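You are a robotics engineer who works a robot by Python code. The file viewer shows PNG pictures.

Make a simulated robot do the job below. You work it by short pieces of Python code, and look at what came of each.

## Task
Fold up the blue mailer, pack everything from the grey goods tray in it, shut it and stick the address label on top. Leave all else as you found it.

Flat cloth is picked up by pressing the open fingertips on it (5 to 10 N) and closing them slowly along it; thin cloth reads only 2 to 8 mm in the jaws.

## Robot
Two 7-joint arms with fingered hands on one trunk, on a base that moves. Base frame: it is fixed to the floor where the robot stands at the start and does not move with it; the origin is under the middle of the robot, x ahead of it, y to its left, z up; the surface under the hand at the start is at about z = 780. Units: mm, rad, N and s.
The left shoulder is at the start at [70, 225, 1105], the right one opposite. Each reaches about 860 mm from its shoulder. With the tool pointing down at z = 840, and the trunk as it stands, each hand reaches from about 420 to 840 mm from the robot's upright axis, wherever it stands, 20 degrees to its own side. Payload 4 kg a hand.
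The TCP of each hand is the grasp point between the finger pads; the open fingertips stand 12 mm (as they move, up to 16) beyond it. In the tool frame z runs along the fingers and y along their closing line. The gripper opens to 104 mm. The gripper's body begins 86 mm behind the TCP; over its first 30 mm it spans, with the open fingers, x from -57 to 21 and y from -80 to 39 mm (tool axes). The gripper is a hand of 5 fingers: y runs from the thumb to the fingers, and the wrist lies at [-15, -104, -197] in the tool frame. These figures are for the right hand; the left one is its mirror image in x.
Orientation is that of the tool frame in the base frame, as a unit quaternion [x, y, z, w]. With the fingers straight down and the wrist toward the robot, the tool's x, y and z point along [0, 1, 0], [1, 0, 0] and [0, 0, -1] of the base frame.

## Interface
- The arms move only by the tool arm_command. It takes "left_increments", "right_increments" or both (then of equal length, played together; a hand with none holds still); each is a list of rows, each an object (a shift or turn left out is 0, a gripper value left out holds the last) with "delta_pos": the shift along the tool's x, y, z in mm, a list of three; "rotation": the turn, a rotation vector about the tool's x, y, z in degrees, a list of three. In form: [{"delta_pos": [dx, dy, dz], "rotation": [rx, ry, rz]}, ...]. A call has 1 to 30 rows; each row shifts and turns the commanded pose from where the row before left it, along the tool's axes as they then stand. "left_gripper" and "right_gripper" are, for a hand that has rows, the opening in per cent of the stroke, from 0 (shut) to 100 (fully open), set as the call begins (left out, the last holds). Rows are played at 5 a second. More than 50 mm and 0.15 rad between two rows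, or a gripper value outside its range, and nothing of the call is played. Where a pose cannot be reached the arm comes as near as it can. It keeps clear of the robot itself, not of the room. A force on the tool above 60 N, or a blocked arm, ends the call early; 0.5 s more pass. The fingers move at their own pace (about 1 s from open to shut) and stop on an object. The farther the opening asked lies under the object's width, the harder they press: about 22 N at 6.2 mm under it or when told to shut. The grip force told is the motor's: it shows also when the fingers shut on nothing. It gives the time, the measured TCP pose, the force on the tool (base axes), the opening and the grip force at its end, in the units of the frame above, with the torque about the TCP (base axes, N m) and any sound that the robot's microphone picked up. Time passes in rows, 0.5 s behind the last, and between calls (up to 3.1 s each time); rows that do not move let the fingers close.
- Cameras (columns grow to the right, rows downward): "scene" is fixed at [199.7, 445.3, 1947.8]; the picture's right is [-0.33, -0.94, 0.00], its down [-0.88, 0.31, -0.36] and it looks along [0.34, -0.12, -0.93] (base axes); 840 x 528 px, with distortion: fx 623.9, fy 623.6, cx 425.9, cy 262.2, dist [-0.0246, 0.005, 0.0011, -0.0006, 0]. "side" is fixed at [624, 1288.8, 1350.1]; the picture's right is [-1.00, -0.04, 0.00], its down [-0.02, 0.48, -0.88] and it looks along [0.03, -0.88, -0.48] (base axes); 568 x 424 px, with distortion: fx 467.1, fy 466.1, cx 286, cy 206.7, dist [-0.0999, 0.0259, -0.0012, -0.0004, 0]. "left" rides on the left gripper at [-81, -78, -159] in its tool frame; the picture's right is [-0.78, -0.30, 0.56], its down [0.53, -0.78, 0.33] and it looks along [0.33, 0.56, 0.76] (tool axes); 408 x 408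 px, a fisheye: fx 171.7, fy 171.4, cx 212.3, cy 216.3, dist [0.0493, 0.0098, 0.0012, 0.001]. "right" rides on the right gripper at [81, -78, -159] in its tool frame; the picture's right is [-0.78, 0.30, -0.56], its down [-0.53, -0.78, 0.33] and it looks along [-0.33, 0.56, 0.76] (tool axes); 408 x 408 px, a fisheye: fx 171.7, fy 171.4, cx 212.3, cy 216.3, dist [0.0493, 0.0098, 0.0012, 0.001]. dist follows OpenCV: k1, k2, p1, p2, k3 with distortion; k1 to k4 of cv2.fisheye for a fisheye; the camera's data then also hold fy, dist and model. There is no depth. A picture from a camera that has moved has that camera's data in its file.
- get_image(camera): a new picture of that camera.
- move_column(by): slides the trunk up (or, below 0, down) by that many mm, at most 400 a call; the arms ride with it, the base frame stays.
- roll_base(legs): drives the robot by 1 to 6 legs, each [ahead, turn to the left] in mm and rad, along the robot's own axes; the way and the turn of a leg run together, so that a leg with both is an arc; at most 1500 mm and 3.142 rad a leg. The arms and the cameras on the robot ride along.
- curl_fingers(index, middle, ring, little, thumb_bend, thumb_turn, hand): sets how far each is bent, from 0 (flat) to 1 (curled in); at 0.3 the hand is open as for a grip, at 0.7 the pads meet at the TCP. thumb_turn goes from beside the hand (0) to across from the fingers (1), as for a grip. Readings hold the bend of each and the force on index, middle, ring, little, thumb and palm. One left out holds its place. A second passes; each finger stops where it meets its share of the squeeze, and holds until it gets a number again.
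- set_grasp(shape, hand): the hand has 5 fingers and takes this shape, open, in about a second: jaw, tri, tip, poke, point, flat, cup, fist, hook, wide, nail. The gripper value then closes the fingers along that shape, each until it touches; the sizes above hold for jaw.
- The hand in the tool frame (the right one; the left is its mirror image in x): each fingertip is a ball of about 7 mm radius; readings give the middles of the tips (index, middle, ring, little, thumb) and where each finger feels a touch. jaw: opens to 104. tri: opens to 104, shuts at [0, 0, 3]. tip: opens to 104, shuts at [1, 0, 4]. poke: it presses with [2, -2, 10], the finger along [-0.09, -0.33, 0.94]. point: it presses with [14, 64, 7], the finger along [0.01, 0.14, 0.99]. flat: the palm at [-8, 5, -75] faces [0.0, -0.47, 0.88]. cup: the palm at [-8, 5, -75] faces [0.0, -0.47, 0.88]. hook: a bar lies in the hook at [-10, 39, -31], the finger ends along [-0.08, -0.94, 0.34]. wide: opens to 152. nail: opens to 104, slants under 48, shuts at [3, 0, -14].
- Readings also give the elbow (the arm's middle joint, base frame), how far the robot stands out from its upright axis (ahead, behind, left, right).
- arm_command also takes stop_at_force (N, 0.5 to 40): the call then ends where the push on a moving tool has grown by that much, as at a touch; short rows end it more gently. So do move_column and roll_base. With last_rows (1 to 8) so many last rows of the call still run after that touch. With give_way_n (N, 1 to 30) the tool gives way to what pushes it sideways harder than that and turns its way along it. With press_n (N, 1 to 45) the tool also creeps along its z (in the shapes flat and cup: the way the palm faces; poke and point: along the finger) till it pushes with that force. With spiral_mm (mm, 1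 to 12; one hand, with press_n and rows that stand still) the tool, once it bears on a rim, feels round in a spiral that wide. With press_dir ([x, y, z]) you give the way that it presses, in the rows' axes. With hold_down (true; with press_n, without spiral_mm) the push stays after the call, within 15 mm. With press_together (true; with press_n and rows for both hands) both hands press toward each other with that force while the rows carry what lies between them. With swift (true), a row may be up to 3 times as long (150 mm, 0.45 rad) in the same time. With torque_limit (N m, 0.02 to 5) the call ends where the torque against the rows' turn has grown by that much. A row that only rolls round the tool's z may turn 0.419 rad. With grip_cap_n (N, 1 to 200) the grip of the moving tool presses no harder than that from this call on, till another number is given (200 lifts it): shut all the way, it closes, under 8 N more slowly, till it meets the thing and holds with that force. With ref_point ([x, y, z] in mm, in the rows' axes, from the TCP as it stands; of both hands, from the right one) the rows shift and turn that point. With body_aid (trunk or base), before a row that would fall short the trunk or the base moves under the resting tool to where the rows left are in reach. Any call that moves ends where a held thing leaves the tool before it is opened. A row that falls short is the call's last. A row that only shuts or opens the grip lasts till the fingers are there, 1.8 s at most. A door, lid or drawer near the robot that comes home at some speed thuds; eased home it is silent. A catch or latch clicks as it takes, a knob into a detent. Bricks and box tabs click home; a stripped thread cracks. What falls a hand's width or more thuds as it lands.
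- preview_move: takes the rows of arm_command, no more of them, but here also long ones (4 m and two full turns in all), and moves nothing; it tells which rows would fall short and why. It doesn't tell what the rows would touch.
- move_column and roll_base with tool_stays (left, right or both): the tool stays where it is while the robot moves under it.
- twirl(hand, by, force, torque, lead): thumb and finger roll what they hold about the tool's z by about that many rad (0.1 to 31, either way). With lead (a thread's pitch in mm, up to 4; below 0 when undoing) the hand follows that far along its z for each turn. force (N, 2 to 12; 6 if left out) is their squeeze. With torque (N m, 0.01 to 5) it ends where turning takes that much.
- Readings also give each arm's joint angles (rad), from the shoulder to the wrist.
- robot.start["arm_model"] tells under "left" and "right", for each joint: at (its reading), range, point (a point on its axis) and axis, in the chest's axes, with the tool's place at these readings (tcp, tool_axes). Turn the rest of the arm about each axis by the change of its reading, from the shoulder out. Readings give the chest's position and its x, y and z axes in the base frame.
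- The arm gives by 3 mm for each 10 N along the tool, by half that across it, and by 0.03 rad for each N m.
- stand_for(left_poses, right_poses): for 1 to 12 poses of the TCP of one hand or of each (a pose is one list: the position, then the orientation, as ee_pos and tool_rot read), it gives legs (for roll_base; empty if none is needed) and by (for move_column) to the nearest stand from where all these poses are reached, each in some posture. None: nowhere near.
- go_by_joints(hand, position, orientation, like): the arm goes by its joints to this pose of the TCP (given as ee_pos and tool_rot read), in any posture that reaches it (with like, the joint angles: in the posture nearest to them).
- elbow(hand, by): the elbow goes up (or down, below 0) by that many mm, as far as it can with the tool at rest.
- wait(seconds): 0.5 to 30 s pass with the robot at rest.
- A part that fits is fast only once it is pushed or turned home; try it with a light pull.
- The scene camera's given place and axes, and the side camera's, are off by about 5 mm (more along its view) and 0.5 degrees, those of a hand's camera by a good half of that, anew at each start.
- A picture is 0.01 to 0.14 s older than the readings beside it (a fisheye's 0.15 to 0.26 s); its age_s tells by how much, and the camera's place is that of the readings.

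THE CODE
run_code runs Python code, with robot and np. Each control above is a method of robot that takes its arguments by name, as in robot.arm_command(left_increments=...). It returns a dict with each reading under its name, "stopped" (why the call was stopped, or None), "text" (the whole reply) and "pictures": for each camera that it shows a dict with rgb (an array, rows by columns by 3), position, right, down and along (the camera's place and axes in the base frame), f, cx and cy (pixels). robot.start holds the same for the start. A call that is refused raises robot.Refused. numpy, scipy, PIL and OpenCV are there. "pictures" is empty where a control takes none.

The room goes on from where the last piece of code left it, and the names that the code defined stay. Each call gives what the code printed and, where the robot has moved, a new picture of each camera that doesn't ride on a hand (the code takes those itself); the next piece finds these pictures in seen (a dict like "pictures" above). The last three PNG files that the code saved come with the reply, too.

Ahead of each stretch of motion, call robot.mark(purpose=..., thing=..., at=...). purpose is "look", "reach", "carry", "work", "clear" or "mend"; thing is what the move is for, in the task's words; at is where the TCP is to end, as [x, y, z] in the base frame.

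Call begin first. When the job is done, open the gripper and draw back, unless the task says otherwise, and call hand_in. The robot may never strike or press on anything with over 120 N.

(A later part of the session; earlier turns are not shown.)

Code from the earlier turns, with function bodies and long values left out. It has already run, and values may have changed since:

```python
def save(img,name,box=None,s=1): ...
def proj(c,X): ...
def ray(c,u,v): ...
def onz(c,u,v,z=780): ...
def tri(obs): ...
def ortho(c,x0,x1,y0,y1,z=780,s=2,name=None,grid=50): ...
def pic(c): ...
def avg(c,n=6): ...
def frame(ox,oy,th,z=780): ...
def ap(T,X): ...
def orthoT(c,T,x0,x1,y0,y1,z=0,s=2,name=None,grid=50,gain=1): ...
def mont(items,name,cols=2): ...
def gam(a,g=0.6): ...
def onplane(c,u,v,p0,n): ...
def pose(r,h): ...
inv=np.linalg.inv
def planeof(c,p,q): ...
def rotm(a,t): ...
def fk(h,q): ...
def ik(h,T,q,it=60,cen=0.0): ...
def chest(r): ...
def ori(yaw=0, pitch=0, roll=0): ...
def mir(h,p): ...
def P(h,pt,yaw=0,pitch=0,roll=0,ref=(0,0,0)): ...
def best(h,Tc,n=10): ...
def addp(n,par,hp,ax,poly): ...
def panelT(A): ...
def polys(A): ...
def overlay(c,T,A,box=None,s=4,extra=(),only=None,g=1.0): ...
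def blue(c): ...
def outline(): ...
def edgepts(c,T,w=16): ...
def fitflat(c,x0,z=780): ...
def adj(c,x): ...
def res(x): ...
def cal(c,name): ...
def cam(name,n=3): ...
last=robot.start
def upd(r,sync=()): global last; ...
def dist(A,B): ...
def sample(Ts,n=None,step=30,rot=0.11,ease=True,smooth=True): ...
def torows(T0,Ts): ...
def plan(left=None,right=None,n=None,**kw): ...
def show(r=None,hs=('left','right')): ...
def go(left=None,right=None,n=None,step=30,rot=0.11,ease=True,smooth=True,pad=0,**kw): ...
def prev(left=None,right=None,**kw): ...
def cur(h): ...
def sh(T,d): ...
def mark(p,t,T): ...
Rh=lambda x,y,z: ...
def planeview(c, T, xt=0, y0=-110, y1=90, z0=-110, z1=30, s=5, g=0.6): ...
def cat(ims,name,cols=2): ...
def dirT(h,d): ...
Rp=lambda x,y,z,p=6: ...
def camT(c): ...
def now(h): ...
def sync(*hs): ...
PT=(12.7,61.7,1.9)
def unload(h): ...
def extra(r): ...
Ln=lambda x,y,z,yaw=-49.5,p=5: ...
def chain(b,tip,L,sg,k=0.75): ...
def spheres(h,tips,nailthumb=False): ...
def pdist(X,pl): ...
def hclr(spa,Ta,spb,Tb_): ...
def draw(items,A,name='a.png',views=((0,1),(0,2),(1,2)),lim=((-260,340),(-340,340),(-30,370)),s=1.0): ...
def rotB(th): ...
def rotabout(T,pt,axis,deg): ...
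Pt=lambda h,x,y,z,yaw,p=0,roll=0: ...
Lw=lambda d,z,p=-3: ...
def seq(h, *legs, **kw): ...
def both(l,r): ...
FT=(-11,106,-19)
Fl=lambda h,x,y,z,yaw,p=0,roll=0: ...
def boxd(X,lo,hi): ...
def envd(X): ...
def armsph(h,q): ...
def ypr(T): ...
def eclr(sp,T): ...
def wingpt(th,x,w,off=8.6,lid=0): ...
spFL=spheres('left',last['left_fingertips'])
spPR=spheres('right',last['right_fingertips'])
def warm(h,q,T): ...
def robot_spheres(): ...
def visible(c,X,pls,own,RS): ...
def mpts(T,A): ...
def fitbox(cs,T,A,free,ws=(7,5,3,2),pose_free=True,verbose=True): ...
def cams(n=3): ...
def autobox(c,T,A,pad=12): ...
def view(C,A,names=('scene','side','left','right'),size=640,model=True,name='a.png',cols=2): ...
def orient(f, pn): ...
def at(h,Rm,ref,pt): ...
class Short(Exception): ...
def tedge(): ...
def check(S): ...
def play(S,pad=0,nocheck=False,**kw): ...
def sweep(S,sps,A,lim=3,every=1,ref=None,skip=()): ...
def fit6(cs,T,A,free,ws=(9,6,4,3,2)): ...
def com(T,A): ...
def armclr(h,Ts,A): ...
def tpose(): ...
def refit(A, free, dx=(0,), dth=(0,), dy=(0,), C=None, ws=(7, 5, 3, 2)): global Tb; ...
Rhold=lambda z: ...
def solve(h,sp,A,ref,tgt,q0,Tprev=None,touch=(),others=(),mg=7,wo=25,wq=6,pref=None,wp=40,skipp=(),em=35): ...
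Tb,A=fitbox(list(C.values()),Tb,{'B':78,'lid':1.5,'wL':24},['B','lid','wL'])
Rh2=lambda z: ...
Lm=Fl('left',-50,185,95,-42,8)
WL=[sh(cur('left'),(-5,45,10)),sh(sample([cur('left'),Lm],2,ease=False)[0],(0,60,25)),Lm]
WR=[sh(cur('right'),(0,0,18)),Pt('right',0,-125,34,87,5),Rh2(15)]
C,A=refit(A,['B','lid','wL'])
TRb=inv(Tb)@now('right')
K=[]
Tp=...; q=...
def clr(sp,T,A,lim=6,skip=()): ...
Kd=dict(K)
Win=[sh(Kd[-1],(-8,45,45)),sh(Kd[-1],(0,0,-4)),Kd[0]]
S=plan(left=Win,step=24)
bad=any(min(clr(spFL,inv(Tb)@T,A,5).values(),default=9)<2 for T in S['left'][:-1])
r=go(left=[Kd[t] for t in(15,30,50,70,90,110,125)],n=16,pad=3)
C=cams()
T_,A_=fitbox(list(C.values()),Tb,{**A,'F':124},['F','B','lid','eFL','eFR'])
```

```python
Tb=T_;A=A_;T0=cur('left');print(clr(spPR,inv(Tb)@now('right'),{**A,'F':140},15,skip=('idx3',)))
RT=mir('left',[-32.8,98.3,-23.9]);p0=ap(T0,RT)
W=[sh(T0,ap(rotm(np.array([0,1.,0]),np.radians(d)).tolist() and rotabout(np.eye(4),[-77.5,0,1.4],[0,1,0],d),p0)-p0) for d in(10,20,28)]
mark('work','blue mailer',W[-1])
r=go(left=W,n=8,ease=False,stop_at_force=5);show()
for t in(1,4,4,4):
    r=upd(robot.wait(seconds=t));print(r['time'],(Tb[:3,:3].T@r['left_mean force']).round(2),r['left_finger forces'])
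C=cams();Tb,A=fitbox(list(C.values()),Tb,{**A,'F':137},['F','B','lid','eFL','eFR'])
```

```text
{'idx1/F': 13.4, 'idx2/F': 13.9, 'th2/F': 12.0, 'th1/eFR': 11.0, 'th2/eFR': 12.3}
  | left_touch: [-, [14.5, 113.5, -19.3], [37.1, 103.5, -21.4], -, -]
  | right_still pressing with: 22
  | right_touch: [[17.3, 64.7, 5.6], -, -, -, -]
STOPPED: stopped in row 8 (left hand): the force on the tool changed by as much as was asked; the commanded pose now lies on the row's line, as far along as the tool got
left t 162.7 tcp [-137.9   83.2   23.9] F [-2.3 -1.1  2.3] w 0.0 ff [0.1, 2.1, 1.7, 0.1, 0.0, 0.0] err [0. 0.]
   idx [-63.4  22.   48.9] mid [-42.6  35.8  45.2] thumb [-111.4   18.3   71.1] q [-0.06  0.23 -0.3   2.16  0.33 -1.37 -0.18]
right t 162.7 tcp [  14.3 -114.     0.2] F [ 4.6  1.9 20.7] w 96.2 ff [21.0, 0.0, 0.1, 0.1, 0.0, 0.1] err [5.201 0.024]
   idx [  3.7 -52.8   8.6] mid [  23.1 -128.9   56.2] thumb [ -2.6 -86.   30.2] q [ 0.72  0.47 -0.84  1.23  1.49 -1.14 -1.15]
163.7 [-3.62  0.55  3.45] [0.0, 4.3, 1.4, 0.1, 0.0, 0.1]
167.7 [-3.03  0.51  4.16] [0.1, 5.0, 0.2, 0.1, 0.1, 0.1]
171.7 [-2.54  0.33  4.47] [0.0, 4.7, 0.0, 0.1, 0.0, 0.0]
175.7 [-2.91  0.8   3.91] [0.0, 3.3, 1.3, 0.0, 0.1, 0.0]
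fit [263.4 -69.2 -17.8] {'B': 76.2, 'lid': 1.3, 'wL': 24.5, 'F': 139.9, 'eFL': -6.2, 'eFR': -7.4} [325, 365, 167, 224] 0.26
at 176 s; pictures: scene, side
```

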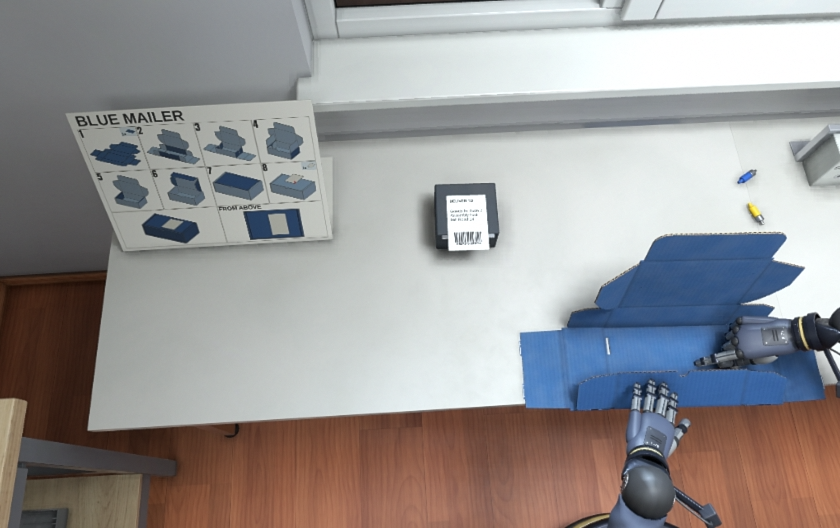

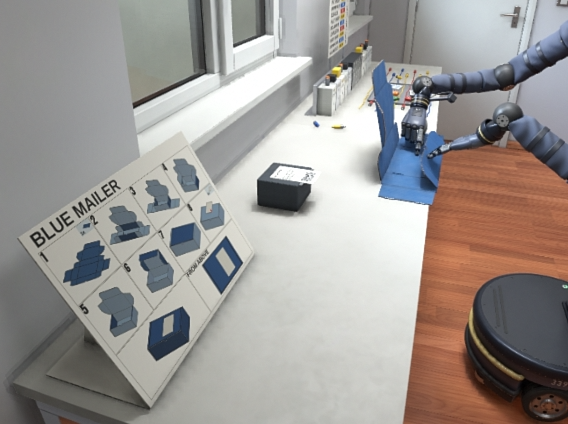

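```python
sync('left');T0=cur('left');p0=ap(T0,mir('left',FT))
W=[sh(T0,ap(rotabout(np.eye(4),[-77.5,0,1.4],[0,1,0],d),p0)-p0) for d in(-20,-40,-62)]
Le=Pt('left',-172,190,48,-40,2);W+=[sh(W[-1],(-22,25,5)),Le]
S=plan(left=W,step=24);sweep({'left':S['left'][5:]},{'left':spFL},{**A,'F':80,'eFL':0},lim=4)
mark('reach','blue mailer',Le);r=play(S)
r=upd(robot.set_grasp(shape='point',hand='left'));sync('left');show()
C=cams()
for f in(72,82):T_,A_=fitbox(list(C.values()),Tb,{**A,'F':f,'eFL':0,'eFR':0},['F','B','lid','eFL','eFR'])
```

```text
| right_still pressing with: 22
  | right_touch: [[16.3, 64.9, 4.8], -, -, -, -]
left t 179.6 tcp [-209.6  238.3   49.4] F [0.4 0.1 0.4] w 0.0 ff [0.0, 0.1, 0.0, 0.1, 0.0, 0.0] err [1.743e+00 1.000e-03]
   idx [-172.4  187.7   49.3] mid [-209.5  252.3  102.3] thumb [-196.2  202.2   77. ] q [-0.41  0.65  0.19  2.27  1.   -1.23 -0.47]
right t 179.6 tcp [  13.8 -114.2    0. ] F [ 2.3  0.5 21.7] w 0.3 ff [21.6, 0.0, 0.1, 0.0, 0.0, 0.0] err [4.599 0.021]
   idx [  2.9 -51.4   7.2] mid [  22.7 -128.9   56.1] thumb [ -3.1 -86.1  30. ] q [ 0.72  0.47 -0.84  1.24  1.49 -1.14 -1.15]
fit [263.3 -69.  -17.7] {'B': 76.2, 'lid': 1.3, 'wL': 24.5, 'F': 82.8, 'eFL': -0.4, 'eFR': 0.3} [375, 384, 257, 261] 0.31
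fit [263.3 -69.  -17.7] {'B': 76.2, 'lid': 1.3, 'wL': 24.5, 'F': 82.8, 'eFL': -0.3, 'eFR': 0.2} [374, 384, 257, 262] 0.31
at 180 s; pictures: scene, side
```

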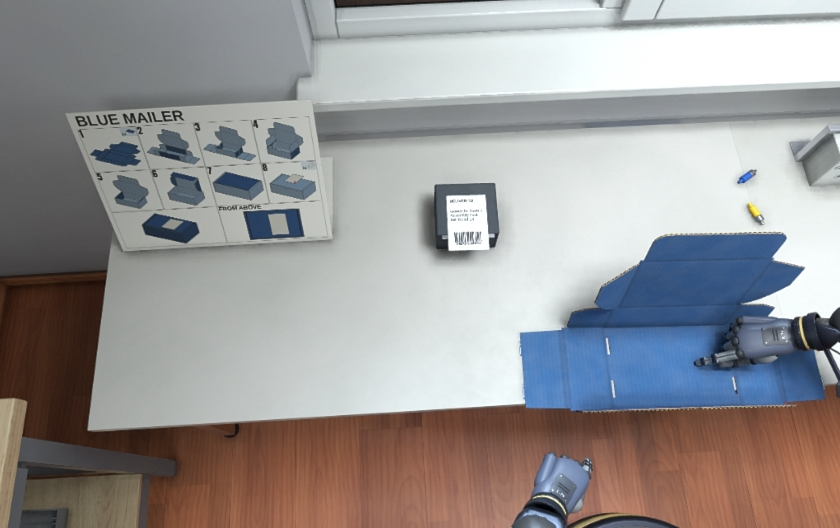

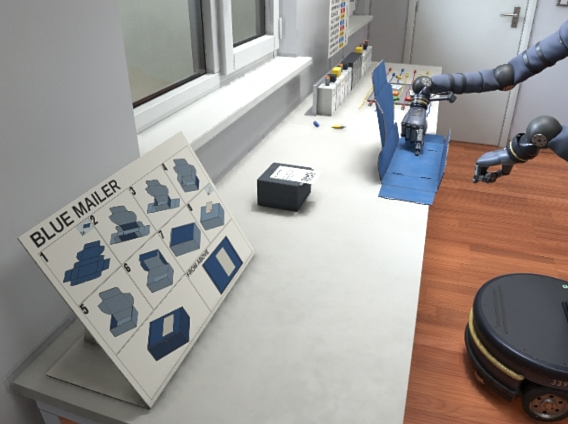

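```python
Tb,A=T_,A_;spPL=spheres('left',last['left_fingertips']);spPR=spheres('right',last['right_fingertips']);TRb=inv(Tb)@now('right')
def earpath(h,wall,A,other,yaws,q0,hgt=30,r=57,defl=(8,8,0,-6,-10),end=146):
    s=1 if h=='left' else -1;e='e'+wall+('L' if s>0 else 'R');sx=-1 if wall=='F' else 1;sp=spPL if s>0 else spPR
    q=np.array(q0);out=[];Tp=None
    for a in [-14,0,18,36,54,72,90,108,126,end]:
        w=A[wall]+(np.interp(a,[0,30,75,115,146],defl) if a>0 else 0);Ak={**A,wall:w,e:max(a,0)}
        rr=np.interp(a,[0,60],[r+(8 if wall=='B' else 0),r])
        pt=ap(panelT({**Ak,e:a})[e],[sx*(77.5+hgt),s*(118+rr),1.4-8.6])
        Rm=ori(s*np.interp(a,[0,70,146],yaws),0);T=at(h,Rm,PT,pt)
        q,T=solve(h,sp,Ak,PT,pt,warm(h,q,T),Tp,touch=('idx3','idx2'),others=[other],mg=6,wo=12,wq=2,pref=Rm,wp=30)
        Tp=T;out.append(T);print(a,ypr(T),ap(T,mir(h,PT)).round(),q.round(1),clr(sp,T,Ak,3,skip=('idx3',)),eclr(sp,T)[0],hclr(sp,T,*other)[0])
    return out,q
EF,q=earpath('left','F',A,(spPR,TRb),(-45,-65,-88),last['left_joint angles'])
EB,q=earpath('left','B',{**A,'eFL':82},(spPR,TRb),(-75,-55,-25),q)
```

```text
-14 [-45.  -0.   0.] [-103.  171.   28.] [-0.1  0.7 -0.1  2.1  1.  -1.3 -0.5] {} 43 233
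0 [-45.  -0.   0.] [-90. 175.  30.] [-0.   0.7 -0.1  2.   1.  -1.3 -0.5] {'idx2/eFL': 0.9} 34 231
18 [-49.   0.  -0.] [-68. 175.  31.] [ 0.1  0.7 -0.1  1.9  1.1 -1.3 -0.6] {} 25 223
36 [-54.   0.  -0.] [-51. 169.  32.] [ 0.2  0.6 -0.2  1.8  1.1 -1.3 -0.7] {} 25 213
54 [-60.   0.  -0.] [-38. 158.  34.] [ 0.3  0.6 -0.2  1.7  1.1 -1.4 -0.8] {} 27 201
72 [-65.   0.  -0.] [-30. 144.  37.] [ 0.4  0.6 -0.3  1.6  1.2 -1.4 -0.9] {} 30 186
90 [-70.   0.  -0.] [-26. 127.  40.] [ 0.4  0.6 -0.3  1.6  1.2 -1.4 -0.9] {} 34 169
108 [-76.   0.  -0.] [-28. 109.  43.] [ 0.5  0.5 -0.4  1.5  1.2 -1.5 -1. ] {} 36 153
126 [-81.   0.  -0.] [-35.  92.  43.] [ 0.5  0.5 -0.4  1.5  1.2 -1.5 -1. ] {} 37 139
146 [-87.   0.  -0.] [-49.  76.  42.] [ 0.6  0.5 -0.5  1.5  1.3 -1.5 -1.1] {} 35 128
-14 [-71.   1.   4.] [108. 180.  25.] [ 0.9  0.4 -0.4  0.8  1.2 -1.3 -1.4] {'idx2/eBL': 1.6} 18 239
0 [-67.  -5.  -3.] [ 96. 183.  29.] [ 0.9  0.4 -0.5  0.8  1.2 -1.4 -1.2] {'idx2/eBL': -5.2} 22 238
18 [-70.  -1.  -4.] [ 71. 181.  32.] [ 0.8  0.4 -0.4  0.9  1.2 -1.5 -1.3] {'idx2/eBL': -1.1} 26 228
36 [-66.   0.  -2.] [ 54. 172.  34.] [ 0.7  0.5 -0.4  1.1  1.2 -1.4 -1.1] {'idx2/eBL': -0.8} 28 216
54 [-61.   0.  -1.] [ 42. 159.  38.] [ 0.6  0.5 -0.4  1.3  1.2 -1.4 -0.9] {'idx2/eBL': -0.5} 32 201
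72 [-55.   0.  -0.] [ 34. 144.  42.] [ 0.5  0.6 -0.4  1.5  1.1 -1.3 -0.7] {'idx2/eBL': 0.4} 36 186
90 [-48.   0.  -0.] [ 31. 127.  46.] [ 0.5  0.5 -0.4  1.6  1.  -1.3 -0.5] {'idx2/eBL': 2.4} 39 169
108 [-41.   0.  -0.] [ 33. 109.  48.] [ 0.4  0.5 -0.4  1.7  0.8 -1.3 -0.3] {} 41 152
126 [-34.  -0.   0.] [41. 91. 48.] [ 0.4  0.5 -0.4  1.8  0.7 -1.3 -0.1] {} 41 137
146 [-26.  -0.   0.] [54. 76. 45.] [ 0.4  0.4 -0.5  1.8  0.5 -1.3  0. ] {} 38 126
at 180 s; pictures: none, as the robot has not moved
```

```python
mark('work','blue mailer',EF[-1])
r=go(left=EF,step=15,pad=4);show()
C=cams(2);T_,A_=fitbox(list(C.values()),Tb,{**A,'F':75,'eFL':135},['F','B','eFL']);view(C,A_,('scene','left','right'),size=450,cols=3)
```

```text
| left_mean force: [0.37, -0.05, 0.09]
  | left_touch: [[-18.8, 67.5, 5.0], -, -, -, -]
  | right_mean force: [2.2, -0.71, 21.8]
  | right_still pressing with: 22
  | right_touch: [[15.5, 65.5, 3.6], -, -, -, -]
left t 185.1 tcp [-40.9 137.7  41.4] F [ 0.6  0.8 -0.7] w 95.9 ff [0.7, 0.0, 0.1, 0.1, 0.0, 0.0] err [2.668 0.005]
   idx [-52.5  74.1  42.4] mid [-32.3 145.3  99.1] thumb [-56.8 105.6  69.2] q [ 0.54  0.46 -0.44  1.51  1.22 -1.55 -1.12]
right t 185.1 tcp [ 1.390e+01 -1.143e+02 -1.000e-01] F [ 2.9 -0.3 21.9] w 0.3 ff [21.8, 0.2, 0.1, 0.1, 0.0, 0.0] err [4.662 0.021]
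   idx [  3.1 -51.5   7.1] mid [  22.8 -129.1   56. ] thumb [ -3.  -86.2  29.9] q [ 0.72  0.47 -0.84  1.24  1.49 -1.14 -1.15]
fit [263.6 -68.6 -17.9] {'B': 76.3, 'lid': 1.3, 'wL': 24.5, 'F': 74.4, 'eFL': 150.1, 'eFR': 0.2} [328, 327, 217, 244] 0.31
at 185 s; pictures: scene, side, a.png
```

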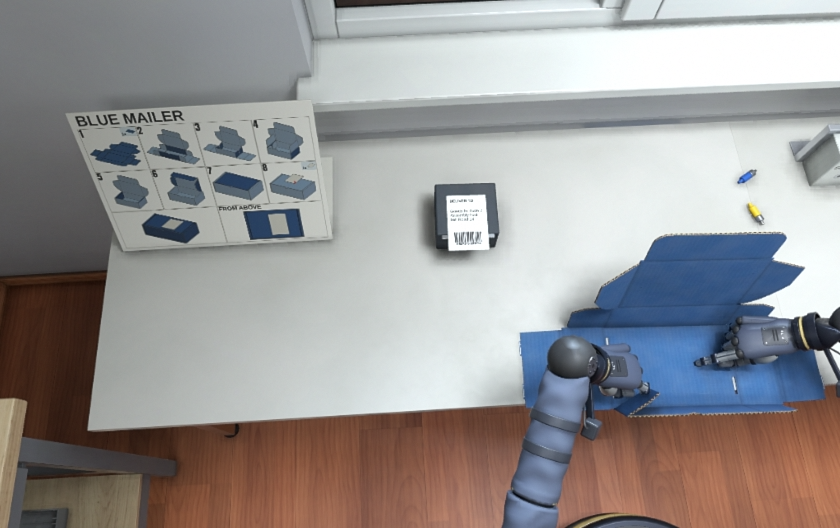

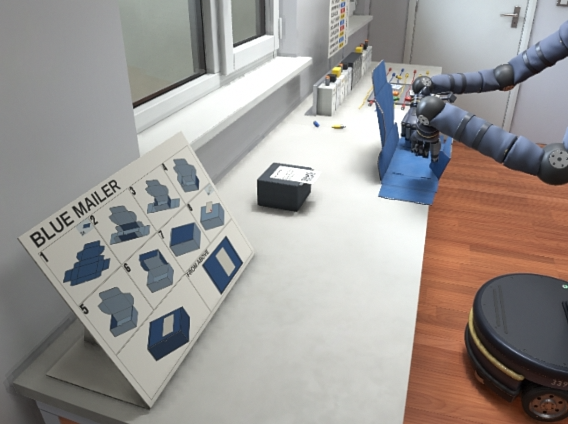

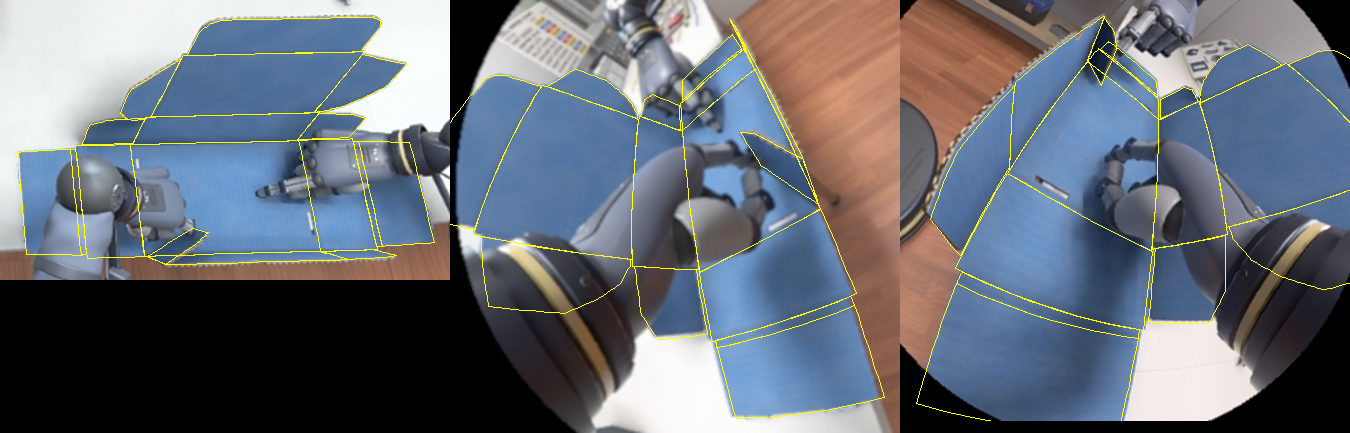

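```python
Tb=T_
W=[EF[8],EF[7],sh(EF[6],(6,6,0)),Pt('left',-5,165,42,-68),Pt('left',50,214,36,-68),Pt('left',103,214,28,-68),EB[0]]
S=plan(left=W,step=24);sweep({'left':S['left'][5:]},{'left':spPL},{**A,'eFL':85},lim=3)
mark('reach','blue mailer',EB[0]);r=play(S);show(hs=['left'])
C=cams();Tb,A=fitbox(list(C.values()),Tb,{**A,'F':82,'eFL':85},['F','B','eFL','eBL']);view(C,A,('scene','left','right'),size=450,cols=3)
```

```text
8 ('left', [100.0, 242.0, 27.0], {'idx2/eBL': 1.6}, (18, 'idx3'))
  | right_still pressing with: 22
  | right_touch: [[16.4, 65.4, 5.8], -, -, -, -]
left t 188.4 tcp [ 99.5 240.4  25.1] F [-0.4  0.3 -0.8] w 95.9 ff [0.0, 0.0, 0.0, 0.0, 0.1, 0.0] err [2.749 0.004]
   idx [107.  176.9  25.3] mid [102.3 249.4  83.2] thumb [ 91.8 204.7  52. ] q [ 0.88  0.38 -0.39  0.75  1.16 -1.36 -1.4 ]
fit [263.1 -69.6 -17.8] {'B': 76.3, 'lid': 1.3, 'wL': 24.5, 'F': 73.9, 'eFL': 78.2, 'eFR': 0.2, 'eBL': 0.9} [343, 210, 304, 252] 0.29
at 188 s; pictures: scene, side, a.png
```

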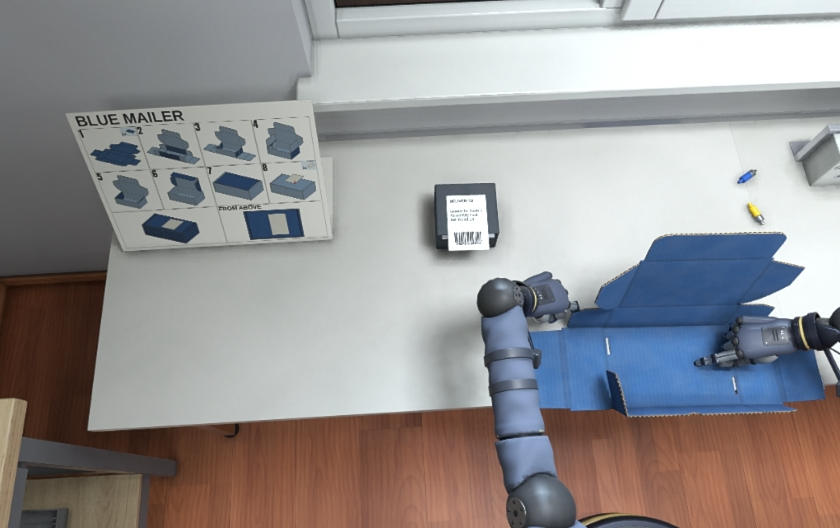

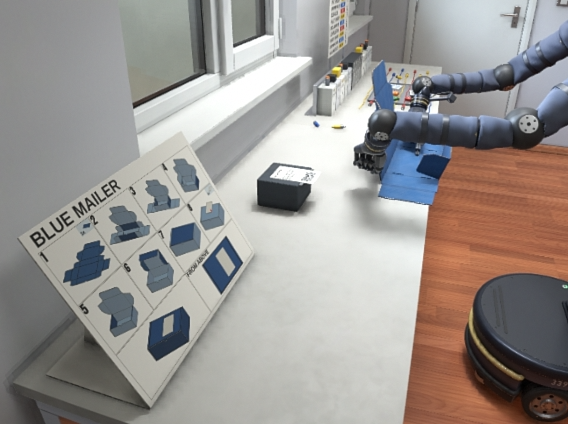

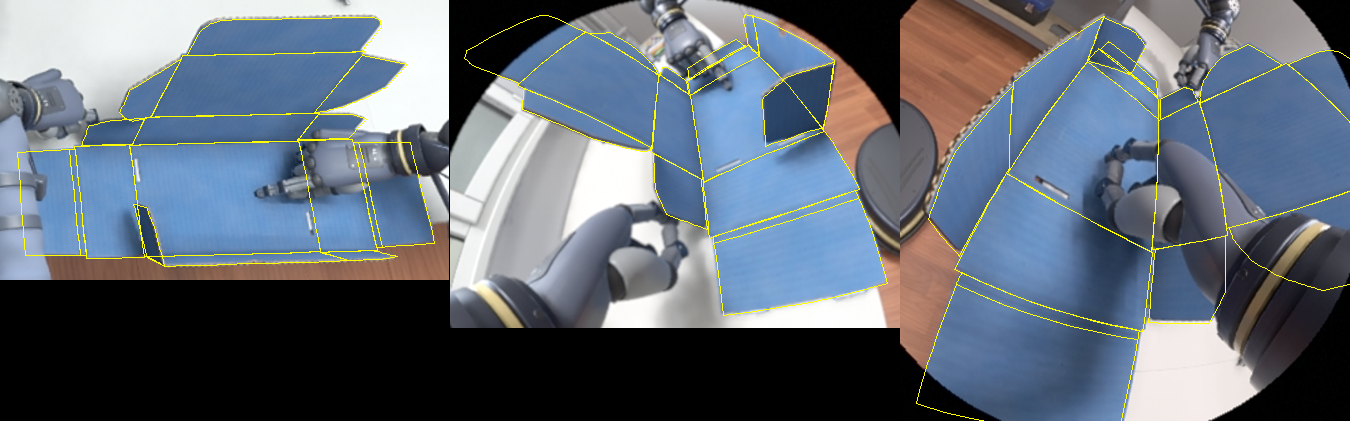

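```python
def earpath(h,wall,A,other,yaws,q0,hgt=30,r=57,defl=(8,8,0,-5,-8),end=168):
    s=1 if h=='left' else -1;e='e'+wall+('L' if s>0 else 'R');sx=-1 if wall=='F' else 1;sp=spPL if s>0 else spPR
    q=np.array(q0);out=[];Tp=None
    for a in [-14,0,18,36,54,72,90,110,130,150,end]:
        w=A[wall]+(np.interp(a,[0,30,75,115,150],defl) if a>0 else 0);Ak={**A,wall:w,e:max(a,0)}
        rr=np.interp(a,[0,60],[r+(8 if wall=='B' else 0),r])
        pt=ap(panelT({**Ak,e:a})[e],[sx*(77.5+np.interp(a,[110,165],[hgt,hgt+(12 if wall=='F' else 0)])),s*(118+rr),1.4-8.6])
        Rm=ori(s*np.interp(a,[0,70,168],yaws),0);T=at(h,Rm,PT,pt)
        q,T=solve(h,sp,Ak,PT,pt,warm(h,q,T),Tp,touch=('idx3','idx2'),others=[other],mg=6,wo=12,wq=2,pref=Rm,wp=30)
        Tp=T;out.append(T);c=clr(sp,T,Ak,3,skip=('idx3','idx2'))
        if c or a in(-14,72,end):print(a,ypr(T),ap(T,mir(h,PT)).round(),q.round(1),c,eclr(sp,T)[0],hclr(sp,T,*other)[0])
    return out,q
TRb=inv(Tb)@now('right')
EB,q=earpath('left','B',A,(spPR,TRb),(-72,-55,-22),last['left_joint angles'])
mark('work','blue mailer',EB[-1])
r=go(left=EB[1:],step=15,pad=3);show()
C=cams(2);T_,A_=fitbox(list(C.values()),Tb,{**A,'B':69,'eBL':165},['F','B','lid','eFL','eBL']);view(C,A_,('scene','left','right'),size=450,cols=3)
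```

```text
-14 [-69.   1.   2.] [108. 180.  25.] [ 0.9  0.4 -0.4  0.8  1.2 -1.4 -1.4] {} 18 239
72 [-55.   0.  -0.] [ 34. 144.  42.] [ 0.5  0.5 -0.3  1.5  1.1 -1.4 -0.7] {} 36 185
168 [-23.  -0.   0.] [70. 64. 37.] [ 0.4  0.3 -0.4  1.7  0.4 -1.3  0. ] {} 30 120
  | left_mean force: [-0.73, 0.57, 0.18]
  | left_touch: [[-11.0, 69.2, 4.9], -, -, -, -]
  | right_mean force: [2.38, -0.4, 21.43]
  | right_still pressing with: 22
  | right_touch: [[16.3, 64.9, 5.0], -, -, -, -]
left t 193.2 tcp [ 16.1 100.   38.6] F [-0.4 -0.4  0. ] w 0.0 ff [0.5, 0.0, 0.0, 0.0, 0.0, 0.1] err [1.782 0.003]
   idx [68.7 62.  38.4] mid [ 13.2 111.2  96.3] thumb [38.2 71.7 66.4] q [ 0.4   0.25 -0.4   1.7   0.4  -1.31  0.  ]
right t 193.2 tcp [  13.5 -113.5    0. ] F [ 2.2  0.1 21.3] w 96.0 ff [21.6, 0.0, 0.0, 0.0, 0.1, 0.1] err [4.65  0.021]
   idx [  2.7 -50.6   7.2] mid [  22.5 -128.2   56.1] thumb [ -3.3 -85.4  30. ] q [ 0.72  0.47 -0.84  1.23  1.49 -1.14 -1.15]
fit [263.7 -68.6 -17.8] {'B': 64.3, 'lid': 0.9, 'wL': 24.5, 'F': 73.2, 'eFL': 79.4, 'eFR': 0.2, 'eBL': 164.5} [271, 315, 181, 237] 0.26
at 193 s; pictures: scene, side, a.png
```

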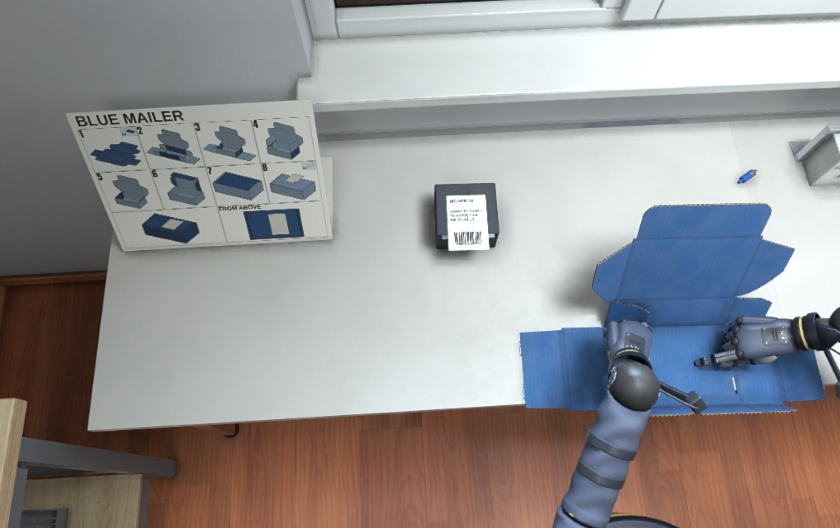

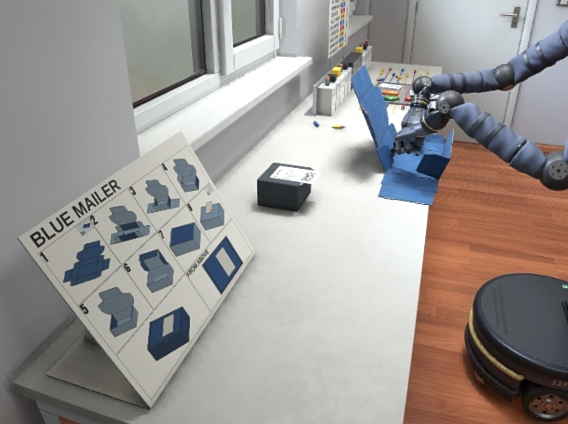

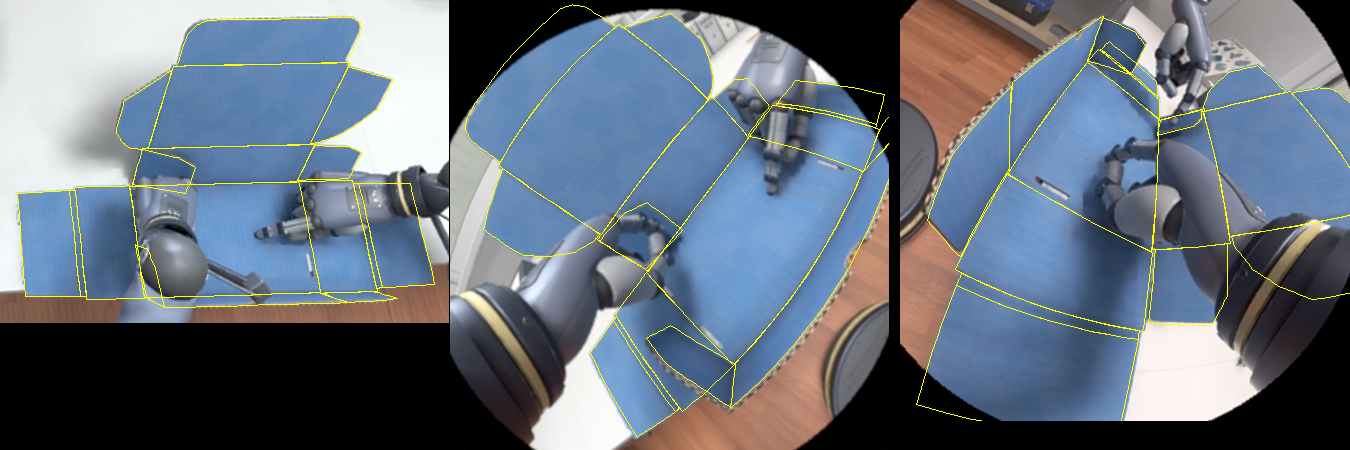

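```python
Tb=T_;A=A_;Ar={**A,'eBL':86,'B':68}
Lh=lambda z:Pt('left',42,46,z,-14,3)
print(clr(spPL,Lh(7.5),{**Ar,'B':90,'F':90,'eBL':90,'eFL':90},12,skip=('idx3',)),hclr(spPL,Lh(7.5),spPR,TRb))
W=[EB[9],EB[8],EB[7],sh(EB[7],(-12,14,25)),Pt('left',22,100,100,-28,0),Pt('left',38,52,80,-16,2),Lh(15)]
S=plan(left=W,step=24);sweep({'left':S['left'][5:]},{'left':spPL},Ar,lim=3);print([hclr(spPL,T,spPR,now('right'))[0] for T in S['left'][-6:]])
mark('reach','blue mailer',Lh(8));r=play(S);sync('left')
r=go(left=[Lh(11)],n=6,press_n=18,press_dir=dirT('left',(0,0,-1)),hold_down=True);show()
C=cams();Tb,A=fitbox(list(C.values()),Tb,Ar,['F','B','lid','eFL','eBL']);view(C,A,('scene','left','right'),size=450,cols=3)
TLb=inv(Tb)@now('left')
EB,q=earpath('right','B',{**A,'B':A['B']},(spPL,TLb),(-72,-60,-42),last['right_joint angles'],hgt=26,defl=(12,16,9,4,0))
EF,q=earpath('right','F',{**A,'eBR':86},(spPL,TLb),(-45,-65,-92),q,hgt=24,defl=(10,14,8,3,0))
```

```text
{'ring2/eFL': 9.7, 'ring3/eFL': 9.9, 'lit1/eFL': 5.5, 'lit2/eFL': -4.1, 'lit3/eFL': -4.0, 'lit1/eBL': -1.2, 'lit2/eBL': -1.0, 'lit3/eBL': 8.2} (87, 'th3', 'idx3')
0 ('left', [-14.0, 172.0, 71.0], {'idx3/eBL': -1.6}, (63, 'idx3'))
[114, 105, 98, 94, 91, 89]
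  | right_still pressing with: 22
  | right_touch: [[15.8, 64.9, 5.1], -, -, -, -]
  | left_still pressing with: 18
  | left_touch: [[-15.5, 64.9, 4.8], -, -, -, -]
  | right_still pressing with: 22
  | right_touch: [[15.9, 64.9, 4.7], -, -, -, -]
left t 198.4 tcp [-12.3  71.4   2.6] F [-7.6  3.1 18.1] w 0.3 ff [17.4, 0.0, 0.0, 0.0, 0.0, 0.1] err [0. 0.]
   idx [44.6 42.9  9.1] mid [-22.3  83.8  59.2] thumb [11.  47.8 33.5] q [ 0.24  0.24 -0.49  1.77  0.16 -1.14  0.27]
right t 198.4 tcp [  12.2 -115.5   -0.8] F [ 3.2 -1.3 21.8] w 96.0 ff [21.7, 0.0, 0.1, 0.0, 0.0, 0.0] err [3.362 0.018]
   idx [  1.3 -53.5   6.4] mid [  21.1 -130.1   55.3] thumb [ -4.8 -87.4  29.1] q [ 0.72  0.46 -0.84  1.23  1.49 -1.14 -1.15]
fit [264.2 -69.2 -17.8] {'B': 64.7, 'lid': 0.5, 'wL': 24.5, 'F': 74.0, 'eFL': 79.0, 'eFR': 0.2, 'eBL': 86.5} [306, 266, 139, 189] 0.28
-14 [69. -1.  5.] [ 111. -179.   15.] [ 0.9  0.5 -0.8  0.8  1.5 -1.2 -1.1] {'idx1/eBR': 0.7} 9 219
72 [60.  0.  0.] [  35. -144.   40.] [ 0.7  0.7 -0.8  1.6  1.3 -1.  -0.5] {} 35 175
168 [43.  0. -0.] [ 70. -64.  34.] [ 0.7  0.5 -0.9  1.6  0.8 -1.   0.1] {} 28 89
-14 [45. -0.  0.] [-105. -171.   18.] [ 0.2  1.1 -0.8  2.2  0.8 -0.8  0.2] {} 57 185
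0 [44.  7. -4.] [ -93. -175.   22.] [ 0.1  1.1 -0.7  2.2  0.6 -0.7  0.2] {'idx1/eFR': 2.7} 48 191
72 [65.  0.  0.] [ -30. -144.   32.] [ 0.6  0.9 -0.9  1.8  1.3 -0.9 -0.5] {} 26 181
168 [91.  0.  0.] [-68. -64.  42.] [ 0.8  0.7 -1.   1.6  1.5 -1.2 -0.9] {} 39 102
at 198 s; pictures: scene, side, a.png
```

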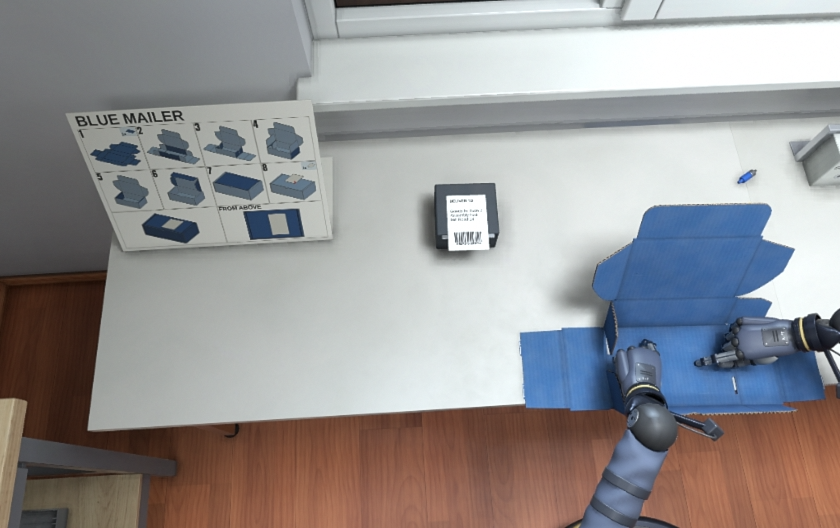

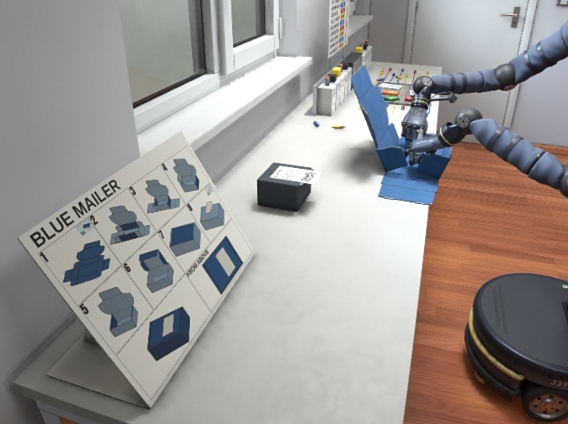

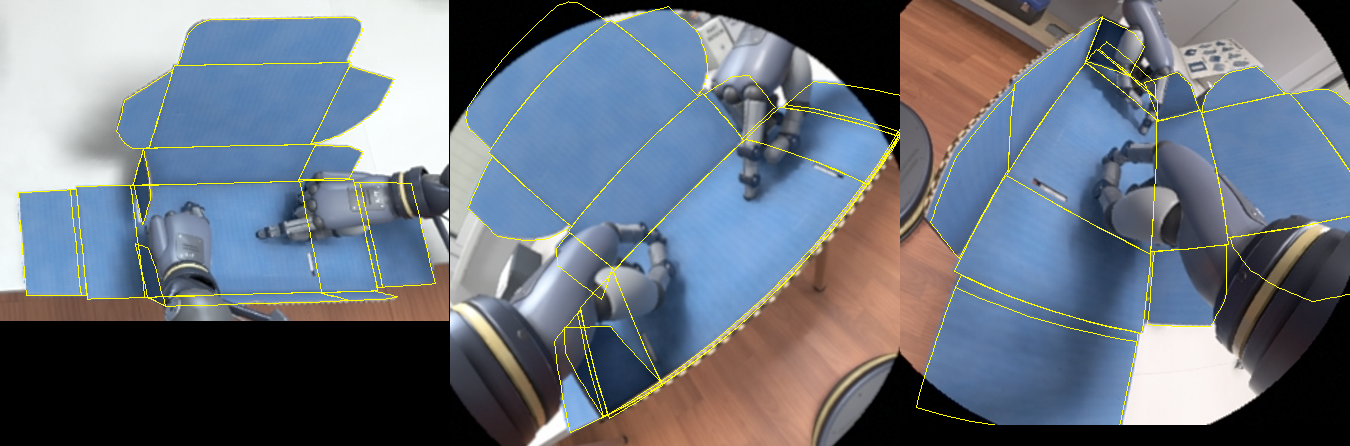

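```python
unload('right')
W=[sh(cur('right'),(0,2,20)),Pt('right',12,-150,42,80,3),Pt('right',55,-214,36,74,2),Pt('right',108,-214,22,70,0),sh(EB[0],(2,0,2))]
S=plan(right=W,step=28);sweep({'right':S['right'][2:]},{'right':spPR},A,lim=3)
mark('reach','blue mailer',EB[0]);r=play(S);sync('right');print(dist(cur('right'),W[-1]))
mark('work','blue mailer',EB[-1]);r=go(right=EB[1:],step=15,pad=3);show()
C=cams(2);T_,A_=fitbox(list(C.values()),Tb,{**A,'B':64,'eBR':165},['F','B','lid','eFL','eBL','eBR']);view(C,A_,('scene','left','right'),size=450,cols=3)
```

```text
10 ('right', [103.0, -242.0, 19.0], {'idx2/eBR': 2.1}, (11, 'idx3'))
  | left_still pressing with: 18
  | left_touch: [[-14.5, 65.6, 3.9], -, -, -, -]
(np.float64(8.866329293070844), 0.018337040248024385)
  | left_mean force: [0.88, 0.45, 18.67]
  | left_still pressing with: 18
  | left_touch: [[-15.3, 65.4, 4.8], -, -, -, -]
  | right_mean force: [-0.41, 0.23, 0.26]
  | right_touch: [[9.9, 69.0, 5.9], -, -, -, -]
left t 207.0 tcp [-8.6 69.1 -0.3] F [ 1.   0.3 18.4] w 0.3 ff [18.4, 0.1, 0.0, 0.0, 0.1, 0.1] err [5.997 0.008]
   idx [48.5 39.8  7.1] mid [-19.   81.8  56.2] thumb [14.6 45.7 30.8] q [ 0.24  0.24 -0.49  1.76  0.15 -1.12  0.27]
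right t 207.0 tcp [  36.2 -115.6   34.6] F [-0.1 -0.  -0.3] w 95.9 ff [0.6, 0.0, 0.1, 0.0, 0.0, 0.0] err [2.916e+00 2.000e-03]
   idx [ 72.9 -63.   34.6] mid [  37.1 -127.5   92. ] thumb [ 46.6 -81.4  61. ] q [ 0.69  0.51 -0.87  1.58  0.79 -1.05  0.06]
fit [266.  -71.2 -18.2] {'B': 68.0, 'lid': -0.2, 'wL': 24.5, 'F': 73.6, 'eFL': 79.0, 'eFR': 0.2, 'eBL': 84.3, 'eBR': 170.3} [299, 273, 172, 200] 0.28
at 207 s; pictures: scene, side, a.png
```

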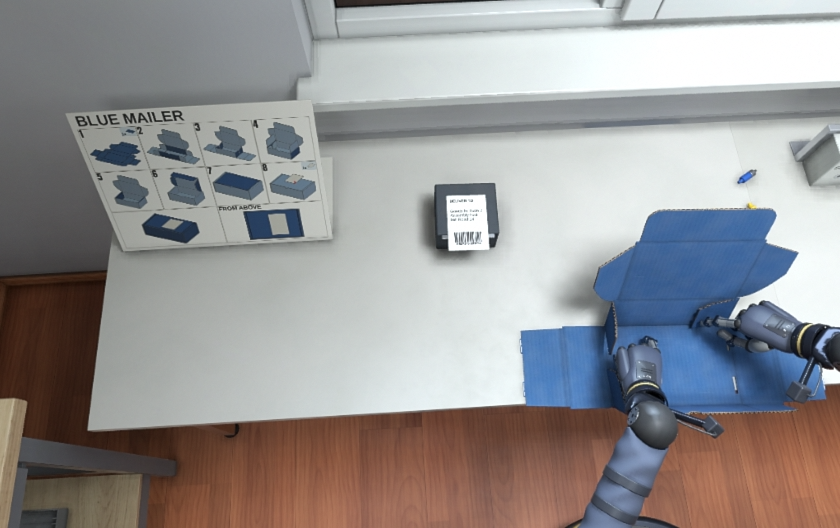

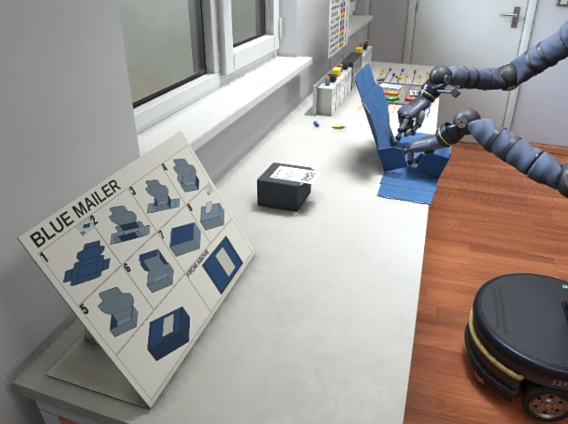

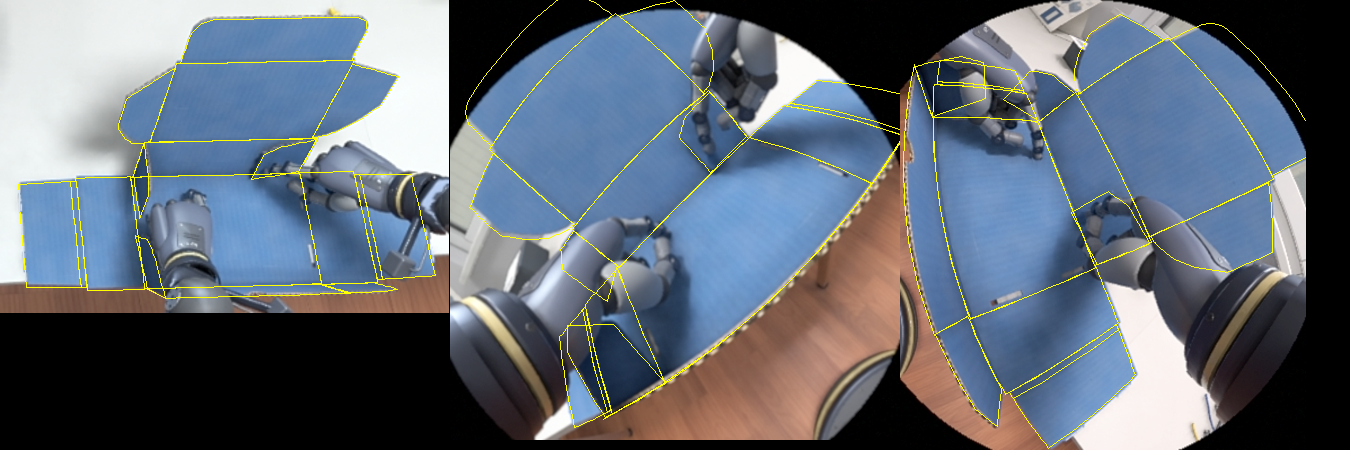

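```python
Tb=T_;A={**A_,'eBR':88};TLb=inv(Tb)@now('left')
q=np.array(last['right_joint angles']);HK=[];Tp=None
for th,yy,off in[(68,-150,16),(68,-106,15),(68,-106,9),(76,-106,9),(84,-106,9),(92,-106,9)]:
    Ak={**A,'B':th};pt=ap(rotB(th),[77.5+50,yy,1.4-off]);Rm=ori(68,30,0);T=at('right',Rm,PT,pt)
    q,T=solve('right',spPR,Ak,PT,pt,warm('right',q,T),Tp,touch=('idx3',),others=[(spPL,TLb)],mg=3,wo=25,wq=2,pref=Rm,wp=15,em=30)
    Tp=T;HK.append(T);print(th,ypr(T),ap(T,PT).round(),q.round(2),clr(spPR,T,Ak,4),eclr(spPR,T))
W=[EB[9],EB[8],EB[7],sh(EB[6],(0,-8,0)),sh(HK[0],(-52,-8,2)),HK[0],HK[1]]
S=plan(right=W,step=22);sweep({'right':S['right'][5:]},{'right':spPR},A,lim=2);print(len(S['right']),check(plan(right=W+HK[2:])))
```

```text
68 [68. 30. -0.] [ 111. -150.   42.] [ 0.7   0.5  -0.6   0.84  1.97 -1.04 -1.58] {} (34, 'th2')
68 [68. 31.  6.] [ 112. -107.   42.] [ 0.73  0.42 -0.63  0.78  1.97 -1.04 -1.51] {'idx2/B': -1.4, 'idx3/B': -0.9, 'idx2/eBR': -1.4, 'idx3/eBR': -0.9, 'idx1/wR': 3.5} (32, 'mid2')
68 [67. 33. 13.] [ 107. -108.   43.] [ 0.71  0.42 -0.61  0.77  2.02 -1.06 -1.44] {'idx2/B': -4.0, 'idx3/B': -3.5, 'idx2/eBR': -4.0, 'idx3/eBR': -3.5} (28, 'ring2')
76 [67. 32. 16.] [ 100. -107.   47.] [ 0.72  0.43 -0.64  0.78  2.02 -1.09 -1.36] {'idx2/B': -2.3, 'idx3/B': -1.8, 'idx2/eBR': -2.3, 'idx3/eBR': -1.8, 'idx1/wR': 3.0, 'idx2/wR': 3.5} (31, 'ring2')
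84 [69. 32. 17.] [  93. -106.   50.] [ 0.73  0.43 -0.64  0.78  2.02 -1.12 -1.36] {'idx2/B': -0.9, 'idx3/B': -0.4, 'idx2/eBR': -0.9, 'idx3/eBR': -0.4, 'idx1/wR': 2.7, 'idx2/wR': 3.2} (34, 'ring2')
92 [71. 31. 15.] [  85. -106.   52.] [ 0.72  0.45 -0.66  0.83  2.   -1.13 -1.36] {'idx2/B': 0.5, 'idx3/B': 0.9, 'idx2/eBR': 0.5, 'idx3/eBR': 1.0, 'idx1/wR': 2.9, 'idx2/wR': 3.9} (38, 'ring2')
11 ('right', [101.0, -160.0, 10.0], {'idx2/B': -1.4, 'idx3/B': -0.9, 'idx2/eBR': -1.4, 'idx3/eBR': -0.9}, (32, 'mid2'))
17 (True, 'every row is in reach')
at 207 s; pictures: scene, side
```

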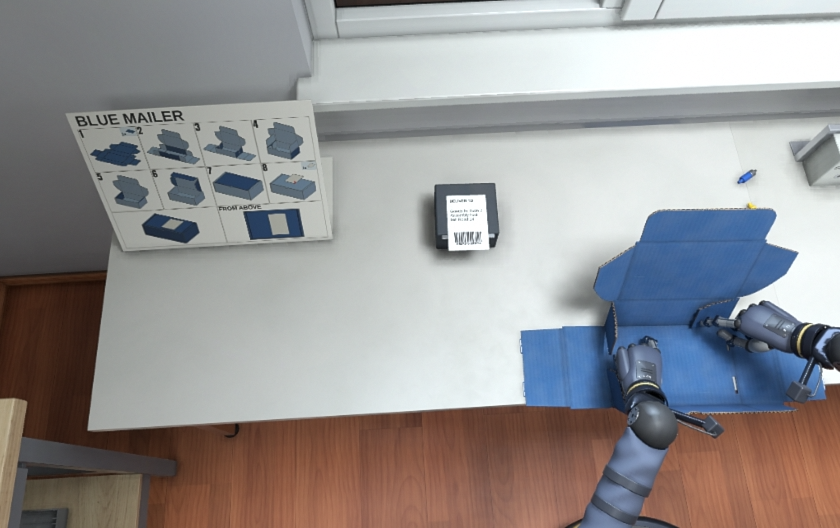

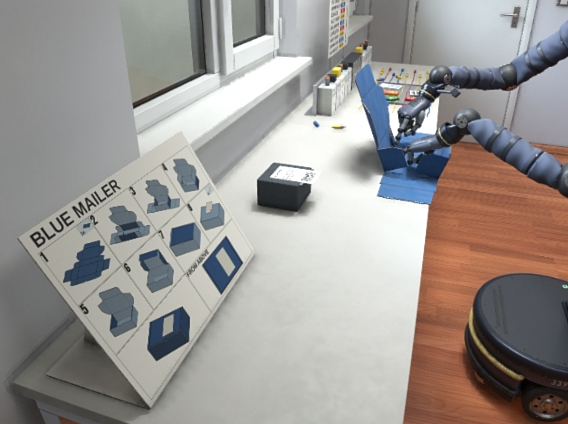

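```python
mark('work','blue mailer',HK[-1]);r=play(S);r=go(right=HK[3:],n=5,pad=2);show(hs=['right'])
C=cams(2);Tb,A=fitbox(list(C.values()),Tb,{**A,'B':90},['F','B','lid','eFL','eBL','eBR'])
for t in(5,10,10):
    r=upd(robot.wait(seconds=t));print(r['time'],(Tb[:3,:3].T@r['right_mean force']).round(2),r['right_finger forces'])
```

```text
| left_still pressing with: 18
  | left_touch: [[-16.4, 66.3, 5.6], -, -, -, -]
  | left_mean force: [1.3, -0.83, 17.89]
  | left_still pressing with: 18
  | left_touch: [[-14.7, 66.1, 5.0], -, -, -, -]
  | right_mean force: [0.33, -0.26, -0.42]
  | right_touch: [[20.7, 58.1, -17.5], -, -, -, -]
right t 213.2 tcp [  74.9 -158.1   16.4] F [ 0.4  0.3 -1.2] w 0.0 ff [0.6, 0.0, 0.0, 0.0, 0.1, 0.0] err [4.175e+00 2.000e-03]
   idx [  87.7 -105.1   51.5] mid [  82.9 -198.7   58. ] thumb [  71.8 -143.5   58.2] q [ 0.72  0.43 -0.6   0.81  1.95 -1.15 -1.36]
fit [265.1 -70.3 -18.3] {'B': 88.8, 'lid': -0.3, 'wL': 24.5, 'F': 73.8, 'eFL': 79.8, 'eFR': 0.2, 'eBL': 84.0, 'eBR': 93.4} [339, 283, 198, 306] 0.34
218.2 [ 0.51 -0.15 -0.25] [0.8, 0.1, 0.1, 0.0, 0.0, 0.0]
228.2 [ 0.4  -0.06  0.1 ] [0.7, 0.0, 0.0, 0.0, 0.0, 0.0]
238.2 [ 0.49 -0.04 -0.07] [0.4, 0.0, 0.0, 0.0, 0.1, 0.0]
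at 238 s; pictures: scene, side
```

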